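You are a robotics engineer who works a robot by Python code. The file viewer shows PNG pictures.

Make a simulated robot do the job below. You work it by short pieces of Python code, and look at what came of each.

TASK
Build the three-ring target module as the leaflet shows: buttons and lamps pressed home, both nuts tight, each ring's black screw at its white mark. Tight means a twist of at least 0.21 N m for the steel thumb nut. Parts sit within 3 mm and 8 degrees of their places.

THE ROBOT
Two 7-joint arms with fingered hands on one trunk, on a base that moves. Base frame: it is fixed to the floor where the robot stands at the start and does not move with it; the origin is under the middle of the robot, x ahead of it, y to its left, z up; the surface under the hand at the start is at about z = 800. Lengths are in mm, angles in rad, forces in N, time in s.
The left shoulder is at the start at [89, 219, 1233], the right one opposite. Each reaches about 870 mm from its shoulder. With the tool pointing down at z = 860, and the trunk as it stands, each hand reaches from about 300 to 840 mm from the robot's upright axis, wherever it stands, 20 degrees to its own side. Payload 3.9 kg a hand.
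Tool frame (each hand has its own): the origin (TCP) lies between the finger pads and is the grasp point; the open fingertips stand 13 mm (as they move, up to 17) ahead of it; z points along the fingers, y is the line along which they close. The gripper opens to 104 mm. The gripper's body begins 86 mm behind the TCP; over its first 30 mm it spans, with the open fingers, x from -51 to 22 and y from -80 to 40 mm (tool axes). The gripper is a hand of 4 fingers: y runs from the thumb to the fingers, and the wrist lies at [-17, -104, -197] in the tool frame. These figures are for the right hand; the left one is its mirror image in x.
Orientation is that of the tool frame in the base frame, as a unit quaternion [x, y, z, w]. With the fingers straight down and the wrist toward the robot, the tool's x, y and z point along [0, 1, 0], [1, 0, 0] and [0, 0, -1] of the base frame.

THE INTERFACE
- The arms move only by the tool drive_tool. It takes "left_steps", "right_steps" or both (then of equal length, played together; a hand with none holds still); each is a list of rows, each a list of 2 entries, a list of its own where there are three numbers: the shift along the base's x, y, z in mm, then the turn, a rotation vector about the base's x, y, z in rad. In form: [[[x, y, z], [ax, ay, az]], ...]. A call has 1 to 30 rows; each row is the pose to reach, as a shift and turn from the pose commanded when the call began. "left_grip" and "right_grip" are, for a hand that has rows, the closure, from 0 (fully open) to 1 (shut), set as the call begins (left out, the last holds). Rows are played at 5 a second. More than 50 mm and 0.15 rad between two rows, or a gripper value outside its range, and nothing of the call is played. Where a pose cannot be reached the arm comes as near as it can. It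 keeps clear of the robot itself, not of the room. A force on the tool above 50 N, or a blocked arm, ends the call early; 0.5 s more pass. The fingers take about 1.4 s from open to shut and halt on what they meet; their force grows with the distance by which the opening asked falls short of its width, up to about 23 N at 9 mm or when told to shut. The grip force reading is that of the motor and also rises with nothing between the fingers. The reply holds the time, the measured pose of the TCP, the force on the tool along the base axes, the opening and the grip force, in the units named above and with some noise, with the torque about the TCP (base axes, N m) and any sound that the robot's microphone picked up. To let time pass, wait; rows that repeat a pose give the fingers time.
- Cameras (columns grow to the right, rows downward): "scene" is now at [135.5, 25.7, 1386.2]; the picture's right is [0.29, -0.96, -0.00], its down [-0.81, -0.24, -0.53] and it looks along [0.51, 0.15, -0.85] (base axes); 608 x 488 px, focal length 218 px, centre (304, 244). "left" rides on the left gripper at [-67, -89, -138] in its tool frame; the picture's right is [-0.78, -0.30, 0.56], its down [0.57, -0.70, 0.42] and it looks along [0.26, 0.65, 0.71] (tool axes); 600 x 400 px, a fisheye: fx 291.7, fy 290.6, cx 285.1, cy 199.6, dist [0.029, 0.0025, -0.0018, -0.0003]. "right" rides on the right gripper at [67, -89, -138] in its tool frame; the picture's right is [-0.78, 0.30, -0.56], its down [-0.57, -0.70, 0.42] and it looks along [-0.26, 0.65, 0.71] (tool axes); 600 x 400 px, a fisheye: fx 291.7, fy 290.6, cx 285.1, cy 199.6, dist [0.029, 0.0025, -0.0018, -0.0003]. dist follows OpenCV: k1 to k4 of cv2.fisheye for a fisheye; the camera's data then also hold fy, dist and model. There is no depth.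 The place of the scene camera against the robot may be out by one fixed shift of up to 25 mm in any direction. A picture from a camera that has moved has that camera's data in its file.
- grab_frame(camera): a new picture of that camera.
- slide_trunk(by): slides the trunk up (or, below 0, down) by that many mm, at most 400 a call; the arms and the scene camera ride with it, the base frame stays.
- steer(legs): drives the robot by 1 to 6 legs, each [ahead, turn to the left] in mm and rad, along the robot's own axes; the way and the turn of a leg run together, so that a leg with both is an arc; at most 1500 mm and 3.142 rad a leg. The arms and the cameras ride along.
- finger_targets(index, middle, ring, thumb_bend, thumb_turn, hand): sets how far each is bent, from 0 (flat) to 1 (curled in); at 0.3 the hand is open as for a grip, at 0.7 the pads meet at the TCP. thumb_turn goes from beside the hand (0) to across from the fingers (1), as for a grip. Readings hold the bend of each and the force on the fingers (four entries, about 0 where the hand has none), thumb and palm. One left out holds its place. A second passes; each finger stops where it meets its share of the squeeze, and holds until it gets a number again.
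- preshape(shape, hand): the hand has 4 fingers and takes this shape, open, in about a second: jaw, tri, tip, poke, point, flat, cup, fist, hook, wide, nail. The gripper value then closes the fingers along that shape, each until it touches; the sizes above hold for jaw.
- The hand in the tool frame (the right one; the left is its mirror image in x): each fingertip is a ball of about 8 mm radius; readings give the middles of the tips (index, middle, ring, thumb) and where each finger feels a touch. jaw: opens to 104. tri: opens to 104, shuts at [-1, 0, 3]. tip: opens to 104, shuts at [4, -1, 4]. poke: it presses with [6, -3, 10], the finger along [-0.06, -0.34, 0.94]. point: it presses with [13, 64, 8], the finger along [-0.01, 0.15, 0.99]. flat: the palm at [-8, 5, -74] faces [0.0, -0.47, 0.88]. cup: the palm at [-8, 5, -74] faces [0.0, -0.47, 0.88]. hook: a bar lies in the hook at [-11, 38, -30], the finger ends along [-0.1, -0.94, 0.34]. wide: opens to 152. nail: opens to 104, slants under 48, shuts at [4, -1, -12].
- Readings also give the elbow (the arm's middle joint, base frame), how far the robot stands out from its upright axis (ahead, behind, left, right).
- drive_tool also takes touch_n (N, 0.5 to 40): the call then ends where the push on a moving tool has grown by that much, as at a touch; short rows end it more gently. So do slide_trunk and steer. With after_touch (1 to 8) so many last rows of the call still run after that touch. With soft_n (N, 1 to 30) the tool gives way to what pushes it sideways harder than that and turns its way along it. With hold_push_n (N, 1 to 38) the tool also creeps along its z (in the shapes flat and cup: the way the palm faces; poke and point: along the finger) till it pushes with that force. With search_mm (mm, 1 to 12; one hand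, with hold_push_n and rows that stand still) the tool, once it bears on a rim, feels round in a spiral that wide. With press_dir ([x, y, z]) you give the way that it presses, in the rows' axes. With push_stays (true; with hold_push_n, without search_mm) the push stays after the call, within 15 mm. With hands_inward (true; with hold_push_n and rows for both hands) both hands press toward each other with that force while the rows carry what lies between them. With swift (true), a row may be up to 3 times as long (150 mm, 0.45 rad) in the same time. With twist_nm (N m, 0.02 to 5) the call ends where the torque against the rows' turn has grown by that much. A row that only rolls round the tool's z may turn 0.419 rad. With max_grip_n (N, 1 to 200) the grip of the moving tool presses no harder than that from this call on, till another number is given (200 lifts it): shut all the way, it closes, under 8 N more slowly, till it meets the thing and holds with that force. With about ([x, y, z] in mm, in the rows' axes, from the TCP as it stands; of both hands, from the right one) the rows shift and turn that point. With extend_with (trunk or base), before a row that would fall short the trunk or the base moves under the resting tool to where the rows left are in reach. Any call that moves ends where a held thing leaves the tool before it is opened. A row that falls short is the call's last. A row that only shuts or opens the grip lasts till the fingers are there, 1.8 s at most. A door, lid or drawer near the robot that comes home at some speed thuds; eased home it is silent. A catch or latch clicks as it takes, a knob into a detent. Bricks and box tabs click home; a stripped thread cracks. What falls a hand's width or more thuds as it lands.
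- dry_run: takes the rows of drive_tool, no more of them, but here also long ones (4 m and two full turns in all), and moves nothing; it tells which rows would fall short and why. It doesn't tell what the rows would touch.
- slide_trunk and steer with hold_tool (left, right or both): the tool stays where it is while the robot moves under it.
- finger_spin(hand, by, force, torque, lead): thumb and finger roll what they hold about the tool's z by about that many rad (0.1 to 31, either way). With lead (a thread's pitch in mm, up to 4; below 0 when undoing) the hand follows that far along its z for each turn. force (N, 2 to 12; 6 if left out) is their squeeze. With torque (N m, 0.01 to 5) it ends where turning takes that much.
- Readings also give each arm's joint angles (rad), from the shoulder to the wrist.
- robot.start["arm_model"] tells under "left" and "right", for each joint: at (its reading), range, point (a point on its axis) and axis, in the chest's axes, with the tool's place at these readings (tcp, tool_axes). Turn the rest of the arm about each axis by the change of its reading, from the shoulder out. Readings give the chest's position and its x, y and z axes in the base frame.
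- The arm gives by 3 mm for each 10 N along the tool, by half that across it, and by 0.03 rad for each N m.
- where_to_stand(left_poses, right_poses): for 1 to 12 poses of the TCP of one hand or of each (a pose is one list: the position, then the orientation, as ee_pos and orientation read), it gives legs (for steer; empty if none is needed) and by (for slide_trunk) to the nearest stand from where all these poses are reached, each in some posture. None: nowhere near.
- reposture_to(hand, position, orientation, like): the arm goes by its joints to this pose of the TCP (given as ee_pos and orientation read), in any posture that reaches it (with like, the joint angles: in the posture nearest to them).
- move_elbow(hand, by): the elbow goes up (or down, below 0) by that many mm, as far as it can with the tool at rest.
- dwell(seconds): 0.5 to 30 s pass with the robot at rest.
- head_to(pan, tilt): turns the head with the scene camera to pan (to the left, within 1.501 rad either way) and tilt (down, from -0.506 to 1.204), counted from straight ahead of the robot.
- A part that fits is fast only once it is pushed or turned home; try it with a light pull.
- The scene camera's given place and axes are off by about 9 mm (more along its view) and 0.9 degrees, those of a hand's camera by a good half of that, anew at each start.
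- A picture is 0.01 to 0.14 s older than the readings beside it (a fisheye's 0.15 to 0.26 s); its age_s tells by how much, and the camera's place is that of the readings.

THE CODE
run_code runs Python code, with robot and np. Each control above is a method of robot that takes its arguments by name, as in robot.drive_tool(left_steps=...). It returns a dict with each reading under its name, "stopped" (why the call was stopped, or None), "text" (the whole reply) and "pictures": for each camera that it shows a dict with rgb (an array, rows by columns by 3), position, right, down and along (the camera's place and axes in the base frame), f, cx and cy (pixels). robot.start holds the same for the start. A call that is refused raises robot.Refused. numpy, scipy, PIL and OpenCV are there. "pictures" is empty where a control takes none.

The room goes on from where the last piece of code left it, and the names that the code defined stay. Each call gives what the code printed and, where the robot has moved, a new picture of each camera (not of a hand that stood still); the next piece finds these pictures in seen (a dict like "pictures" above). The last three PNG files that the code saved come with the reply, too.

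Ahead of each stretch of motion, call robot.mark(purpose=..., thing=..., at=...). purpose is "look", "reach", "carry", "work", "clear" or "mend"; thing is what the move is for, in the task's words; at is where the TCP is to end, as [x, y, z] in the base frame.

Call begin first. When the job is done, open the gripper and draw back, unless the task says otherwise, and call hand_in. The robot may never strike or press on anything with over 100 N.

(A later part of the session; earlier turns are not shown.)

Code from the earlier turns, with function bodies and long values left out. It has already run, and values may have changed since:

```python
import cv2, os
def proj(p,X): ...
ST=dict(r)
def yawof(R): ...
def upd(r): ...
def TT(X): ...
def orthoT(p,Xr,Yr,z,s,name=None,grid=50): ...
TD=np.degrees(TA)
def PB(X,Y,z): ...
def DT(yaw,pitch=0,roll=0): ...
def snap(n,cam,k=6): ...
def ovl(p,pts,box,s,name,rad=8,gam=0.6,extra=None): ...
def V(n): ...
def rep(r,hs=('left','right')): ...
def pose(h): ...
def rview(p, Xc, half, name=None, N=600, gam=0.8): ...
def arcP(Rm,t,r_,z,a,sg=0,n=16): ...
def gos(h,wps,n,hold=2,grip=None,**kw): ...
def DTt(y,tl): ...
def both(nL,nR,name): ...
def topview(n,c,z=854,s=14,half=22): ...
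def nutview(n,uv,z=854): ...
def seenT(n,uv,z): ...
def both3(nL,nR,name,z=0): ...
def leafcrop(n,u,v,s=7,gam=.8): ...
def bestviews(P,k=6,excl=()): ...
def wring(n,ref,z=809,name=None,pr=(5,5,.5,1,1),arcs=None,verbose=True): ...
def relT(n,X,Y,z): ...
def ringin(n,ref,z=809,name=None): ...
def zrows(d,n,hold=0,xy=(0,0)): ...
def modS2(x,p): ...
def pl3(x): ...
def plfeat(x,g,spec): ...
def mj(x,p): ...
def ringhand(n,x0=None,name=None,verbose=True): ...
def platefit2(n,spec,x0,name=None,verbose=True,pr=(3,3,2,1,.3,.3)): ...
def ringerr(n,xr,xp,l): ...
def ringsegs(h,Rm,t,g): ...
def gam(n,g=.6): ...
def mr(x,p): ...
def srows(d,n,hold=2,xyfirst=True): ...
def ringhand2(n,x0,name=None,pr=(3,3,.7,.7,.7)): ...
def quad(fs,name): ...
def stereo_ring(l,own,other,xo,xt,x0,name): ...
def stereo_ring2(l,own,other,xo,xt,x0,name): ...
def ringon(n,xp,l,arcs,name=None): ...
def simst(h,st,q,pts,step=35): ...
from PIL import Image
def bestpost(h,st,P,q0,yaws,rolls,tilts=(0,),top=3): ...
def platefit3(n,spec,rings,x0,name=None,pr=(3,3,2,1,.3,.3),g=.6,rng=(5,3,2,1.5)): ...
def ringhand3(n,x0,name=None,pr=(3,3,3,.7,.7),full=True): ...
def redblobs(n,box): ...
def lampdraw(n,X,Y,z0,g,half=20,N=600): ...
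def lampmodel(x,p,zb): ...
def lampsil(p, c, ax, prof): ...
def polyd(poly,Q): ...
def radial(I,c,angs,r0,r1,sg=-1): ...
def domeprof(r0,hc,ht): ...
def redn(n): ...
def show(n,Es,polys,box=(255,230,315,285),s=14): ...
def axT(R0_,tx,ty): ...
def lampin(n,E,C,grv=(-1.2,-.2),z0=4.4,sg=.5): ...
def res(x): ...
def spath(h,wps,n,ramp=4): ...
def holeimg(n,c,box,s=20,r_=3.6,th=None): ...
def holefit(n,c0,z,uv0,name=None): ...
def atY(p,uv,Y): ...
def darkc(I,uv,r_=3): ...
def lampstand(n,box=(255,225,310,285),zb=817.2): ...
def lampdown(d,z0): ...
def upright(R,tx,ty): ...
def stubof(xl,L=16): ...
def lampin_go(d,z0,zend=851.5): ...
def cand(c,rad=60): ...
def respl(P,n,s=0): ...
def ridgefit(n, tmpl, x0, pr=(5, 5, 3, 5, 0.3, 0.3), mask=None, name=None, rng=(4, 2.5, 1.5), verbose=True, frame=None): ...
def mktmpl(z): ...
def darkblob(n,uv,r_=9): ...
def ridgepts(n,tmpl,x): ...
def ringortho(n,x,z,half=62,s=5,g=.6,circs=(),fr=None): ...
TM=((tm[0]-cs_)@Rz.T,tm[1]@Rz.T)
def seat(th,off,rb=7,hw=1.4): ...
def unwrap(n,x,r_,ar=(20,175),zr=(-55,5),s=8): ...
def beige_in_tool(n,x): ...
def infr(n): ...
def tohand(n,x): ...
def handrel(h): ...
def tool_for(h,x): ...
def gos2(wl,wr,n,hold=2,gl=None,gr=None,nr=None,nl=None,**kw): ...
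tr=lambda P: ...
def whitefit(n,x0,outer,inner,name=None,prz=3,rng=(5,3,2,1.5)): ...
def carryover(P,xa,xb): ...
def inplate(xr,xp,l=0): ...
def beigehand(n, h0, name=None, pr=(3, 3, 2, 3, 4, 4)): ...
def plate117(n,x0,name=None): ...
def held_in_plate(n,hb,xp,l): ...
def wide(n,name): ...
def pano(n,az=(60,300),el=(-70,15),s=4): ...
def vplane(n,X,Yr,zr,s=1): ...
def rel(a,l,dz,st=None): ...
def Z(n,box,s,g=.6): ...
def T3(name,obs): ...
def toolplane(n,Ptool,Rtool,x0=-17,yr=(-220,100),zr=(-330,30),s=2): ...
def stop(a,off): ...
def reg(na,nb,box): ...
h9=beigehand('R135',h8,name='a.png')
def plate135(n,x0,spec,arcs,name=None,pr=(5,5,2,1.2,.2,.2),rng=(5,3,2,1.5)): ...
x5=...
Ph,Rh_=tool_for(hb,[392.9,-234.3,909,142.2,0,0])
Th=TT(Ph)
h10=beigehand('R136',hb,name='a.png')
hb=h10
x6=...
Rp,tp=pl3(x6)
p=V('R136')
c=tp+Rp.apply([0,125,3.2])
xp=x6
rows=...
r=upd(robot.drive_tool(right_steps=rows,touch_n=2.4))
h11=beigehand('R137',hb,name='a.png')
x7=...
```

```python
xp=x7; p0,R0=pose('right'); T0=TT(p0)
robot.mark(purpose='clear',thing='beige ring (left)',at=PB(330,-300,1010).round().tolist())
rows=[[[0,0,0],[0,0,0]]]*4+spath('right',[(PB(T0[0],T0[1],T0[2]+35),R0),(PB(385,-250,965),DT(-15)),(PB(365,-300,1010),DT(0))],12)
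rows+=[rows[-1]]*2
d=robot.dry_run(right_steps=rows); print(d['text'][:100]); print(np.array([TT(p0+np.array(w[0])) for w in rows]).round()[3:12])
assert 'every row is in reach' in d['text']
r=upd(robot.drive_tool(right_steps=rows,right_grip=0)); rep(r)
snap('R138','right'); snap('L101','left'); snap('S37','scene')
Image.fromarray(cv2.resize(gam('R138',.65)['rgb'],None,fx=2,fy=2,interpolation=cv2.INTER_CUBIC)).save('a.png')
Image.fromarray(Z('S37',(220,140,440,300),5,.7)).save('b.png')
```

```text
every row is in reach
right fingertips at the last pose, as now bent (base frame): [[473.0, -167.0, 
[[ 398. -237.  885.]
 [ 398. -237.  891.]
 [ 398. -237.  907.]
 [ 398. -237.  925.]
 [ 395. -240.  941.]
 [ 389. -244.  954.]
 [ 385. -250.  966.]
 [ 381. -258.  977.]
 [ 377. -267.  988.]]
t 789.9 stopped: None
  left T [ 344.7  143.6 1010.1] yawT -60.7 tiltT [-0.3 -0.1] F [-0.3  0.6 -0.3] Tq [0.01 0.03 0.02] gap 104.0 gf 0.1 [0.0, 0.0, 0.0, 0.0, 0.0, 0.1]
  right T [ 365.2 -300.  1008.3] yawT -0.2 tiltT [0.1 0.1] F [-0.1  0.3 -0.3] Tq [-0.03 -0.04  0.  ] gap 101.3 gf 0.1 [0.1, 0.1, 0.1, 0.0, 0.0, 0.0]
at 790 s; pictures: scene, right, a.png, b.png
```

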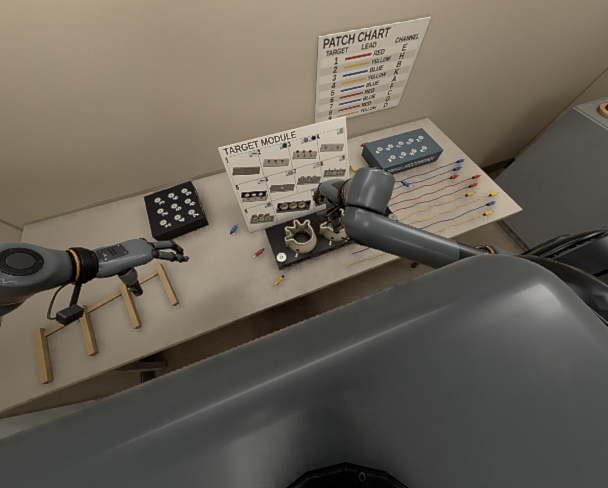

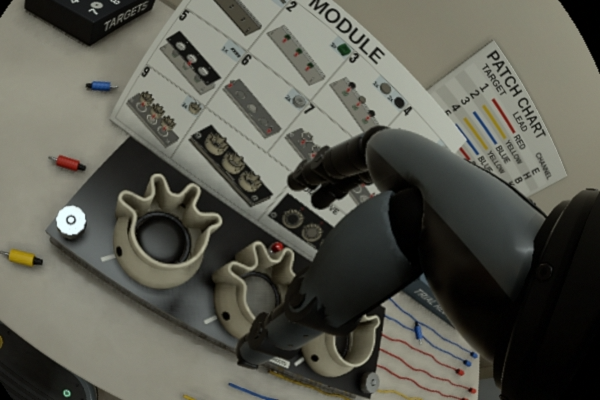

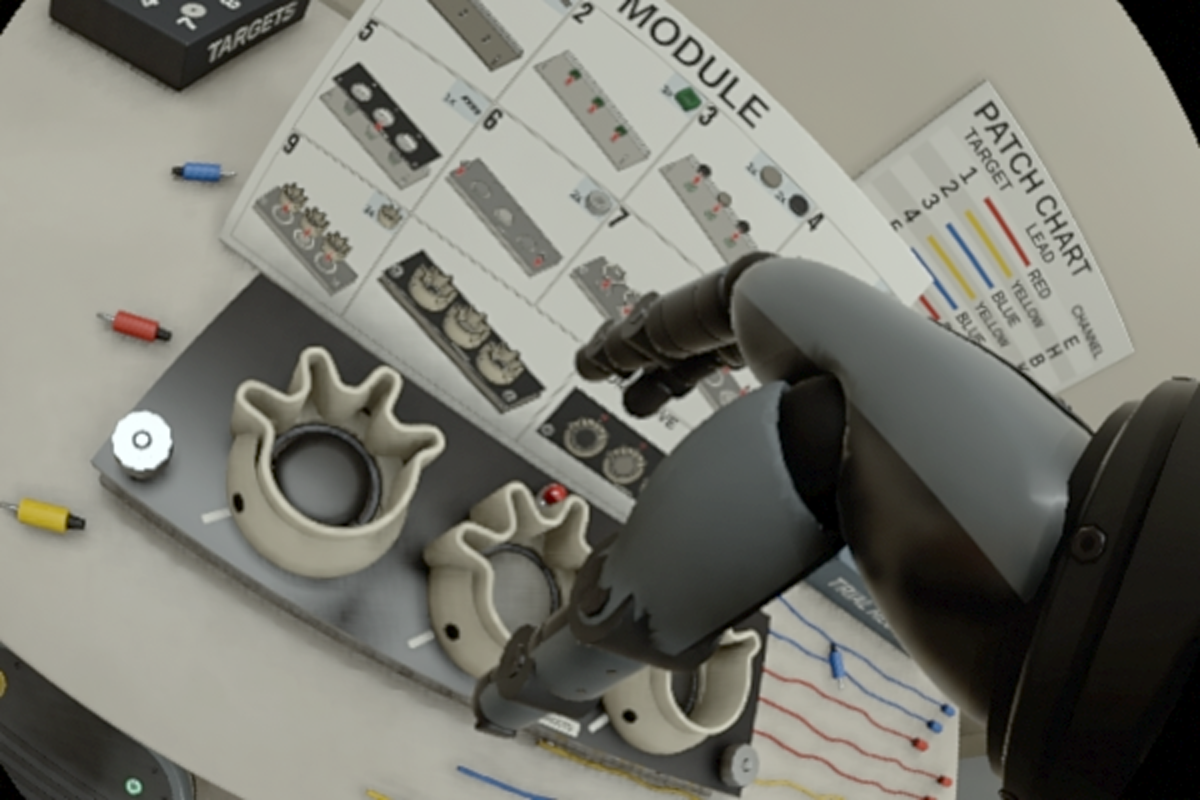

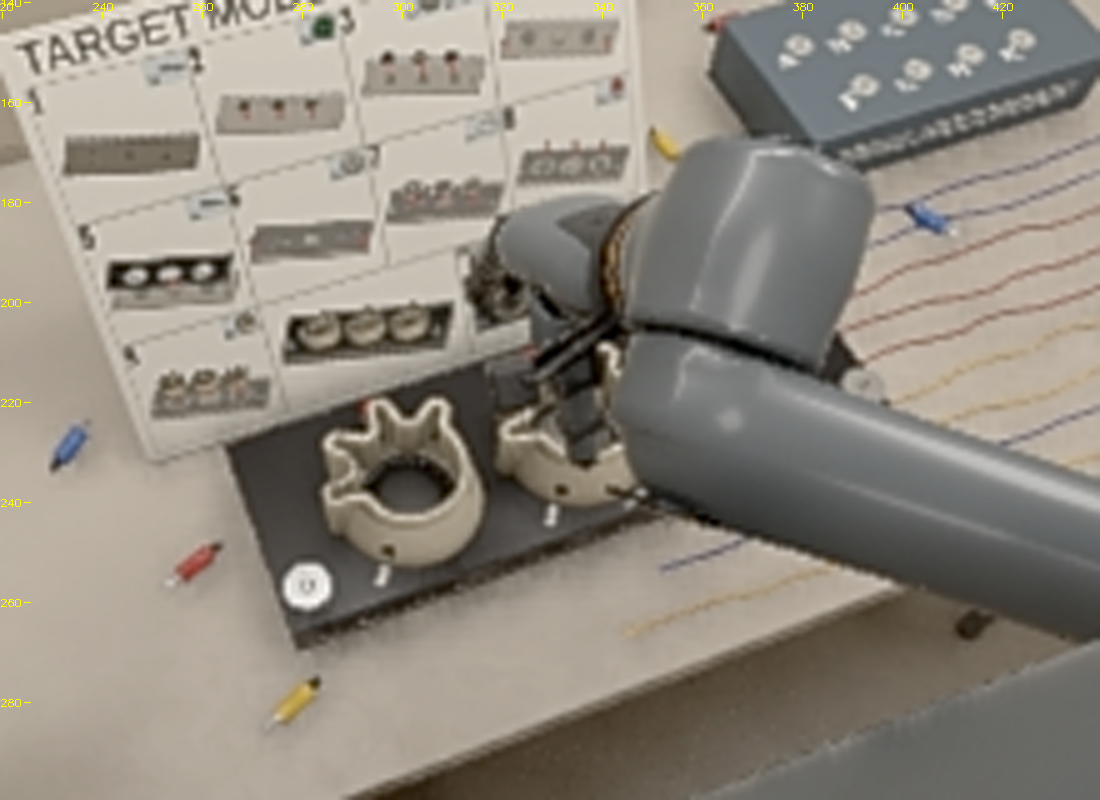

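```python
x8=plate135('R138',xp,[('m',125,-.3),('m',0,0),('m',-125,0),('f',215,20)],[],name='c.png',pr=(3,3,1.5,.6,.2,.2),rng=(5,3,2,1.5))
Rp,tp=pl3(x8); p=V('R138')
for l in (125,0,-125):
    cT=TT(tp+Rp.apply([0,l,45.8]))
    xr=ridgefit('R138',TM,[*cT,142.2,x8[4],x8[5]],pr=(3,3,2,4,1.5,1.5) if l>=0 else (2,2,1,3,.5,.5),rng=(4,2.5,1.5),verbose=False); print(l,end=' '); inplate(xr,x8,l)
    c=tp+Rp.apply([0,l,45.8]); a=np.radians(141); sp=c+Rp.apply([48.33*np.cos(a),48.33*np.sin(a),-26.63]); sv=darkblob('R138',proj(p,sp),5); sv=darkblob('R138',sv+.5,5)
    best=min((np.linalg.norm(proj(p,c+Rp.apply([48.33*np.cos(b),48.33*np.sin(b),-26.63]))-sv),np.degrees(b)) for b in np.radians(np.arange(125,160,.1))); print('   screw blob: resid px %.1f dir %.1f'%best)
Image.fromarray(np.hstack([Z('L101',(290,0,410,130),5,.6),rview(V('R123'),PB(420,-420,860),130,N=650,gam=.6)])).save('a.png')
Image.fromarray(np.vstack([np.array(orthoT(gam(n,.8),(200,880),(-1000,650),803,.7,grid=100)) for n in ('S0','S37')])).save('b.png')
```

```text
fit [ 396.27 -361.99  837.36    0.89    0.07   -0.55] n [99] med 0.11
125 rim in plate [-0.2  0.7 45.4] screw dir 143.6 tilt [ 0.  -0.5]
   screw blob: resid px 0.5 dir 142.6
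0 rim in plate [-0.5 -0.3 46.1] screw dir 142.1 tilt [0.5 0.1]
   screw blob: resid px 0.2 dir 142.8
-125 rim in plate [-1.   0.2 45.9] screw dir 141.8 tilt [0.1 0.1]
   screw blob: resid px 0.5 dir 142.1
at 790 s; pictures: c.png, a.png, b.png
```

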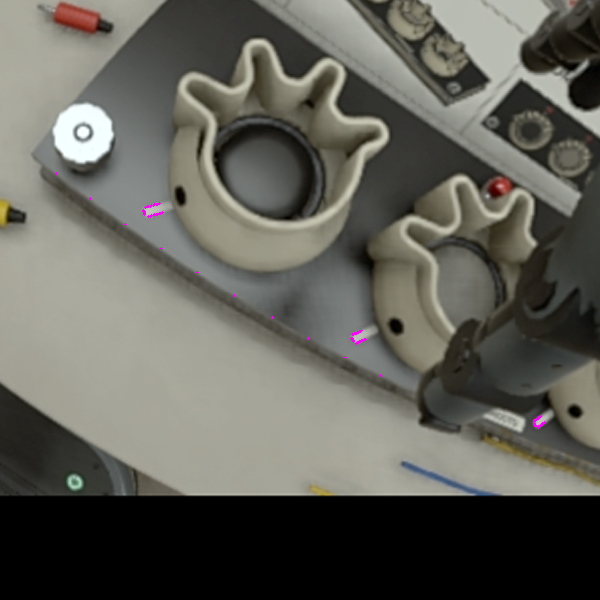

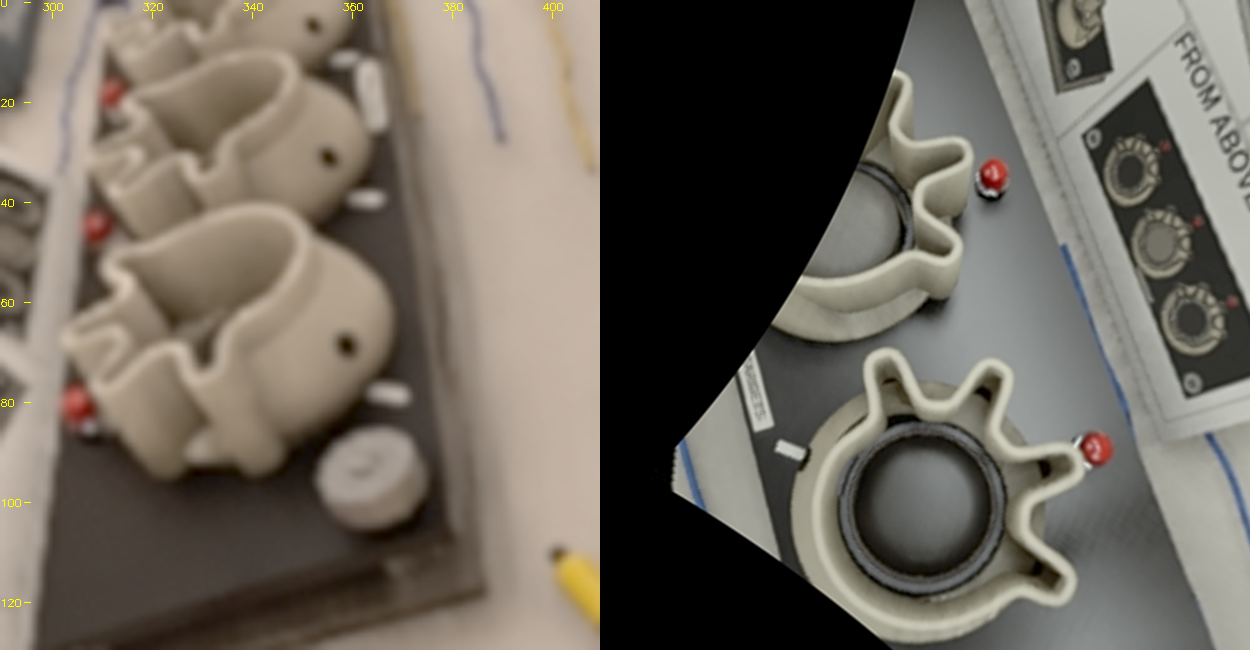

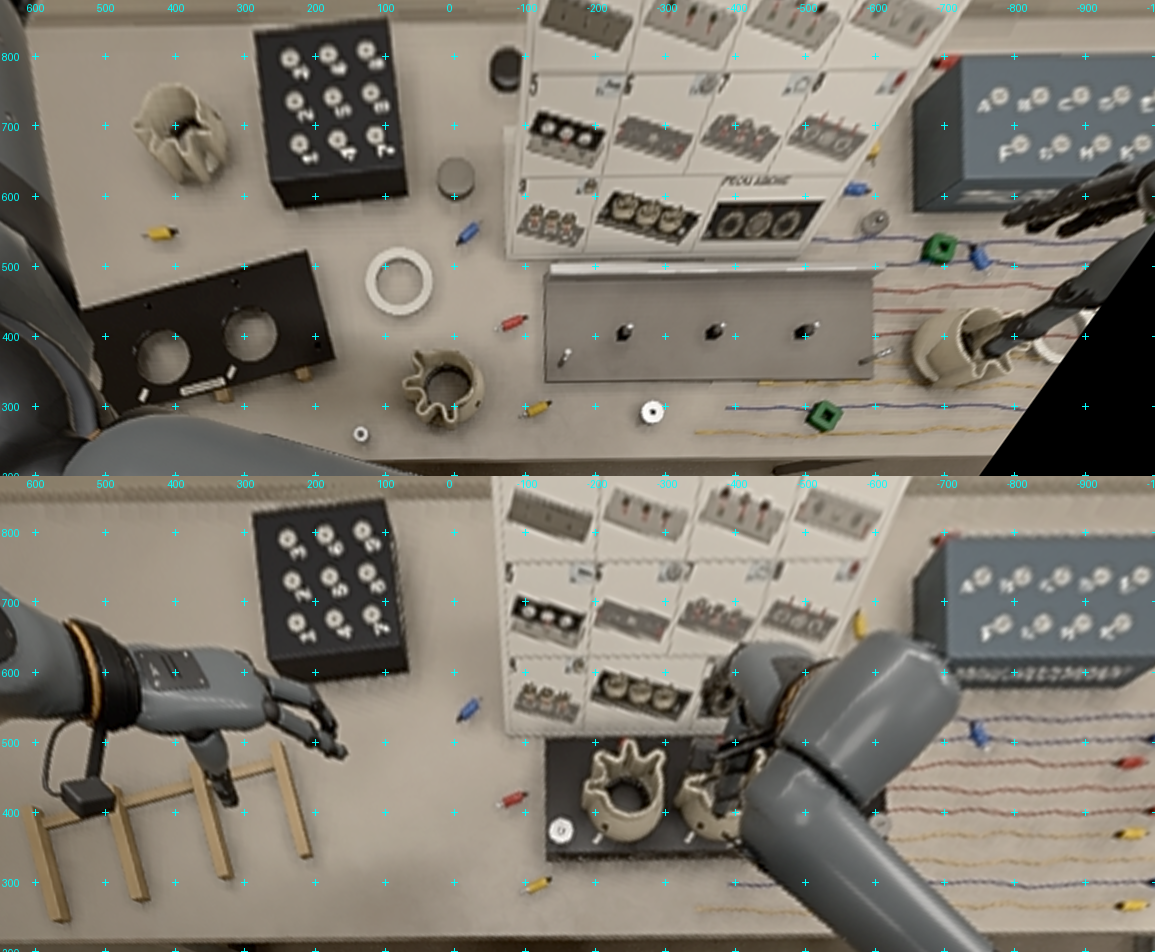

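Request:
hand_in()

```text
Handed in.
```

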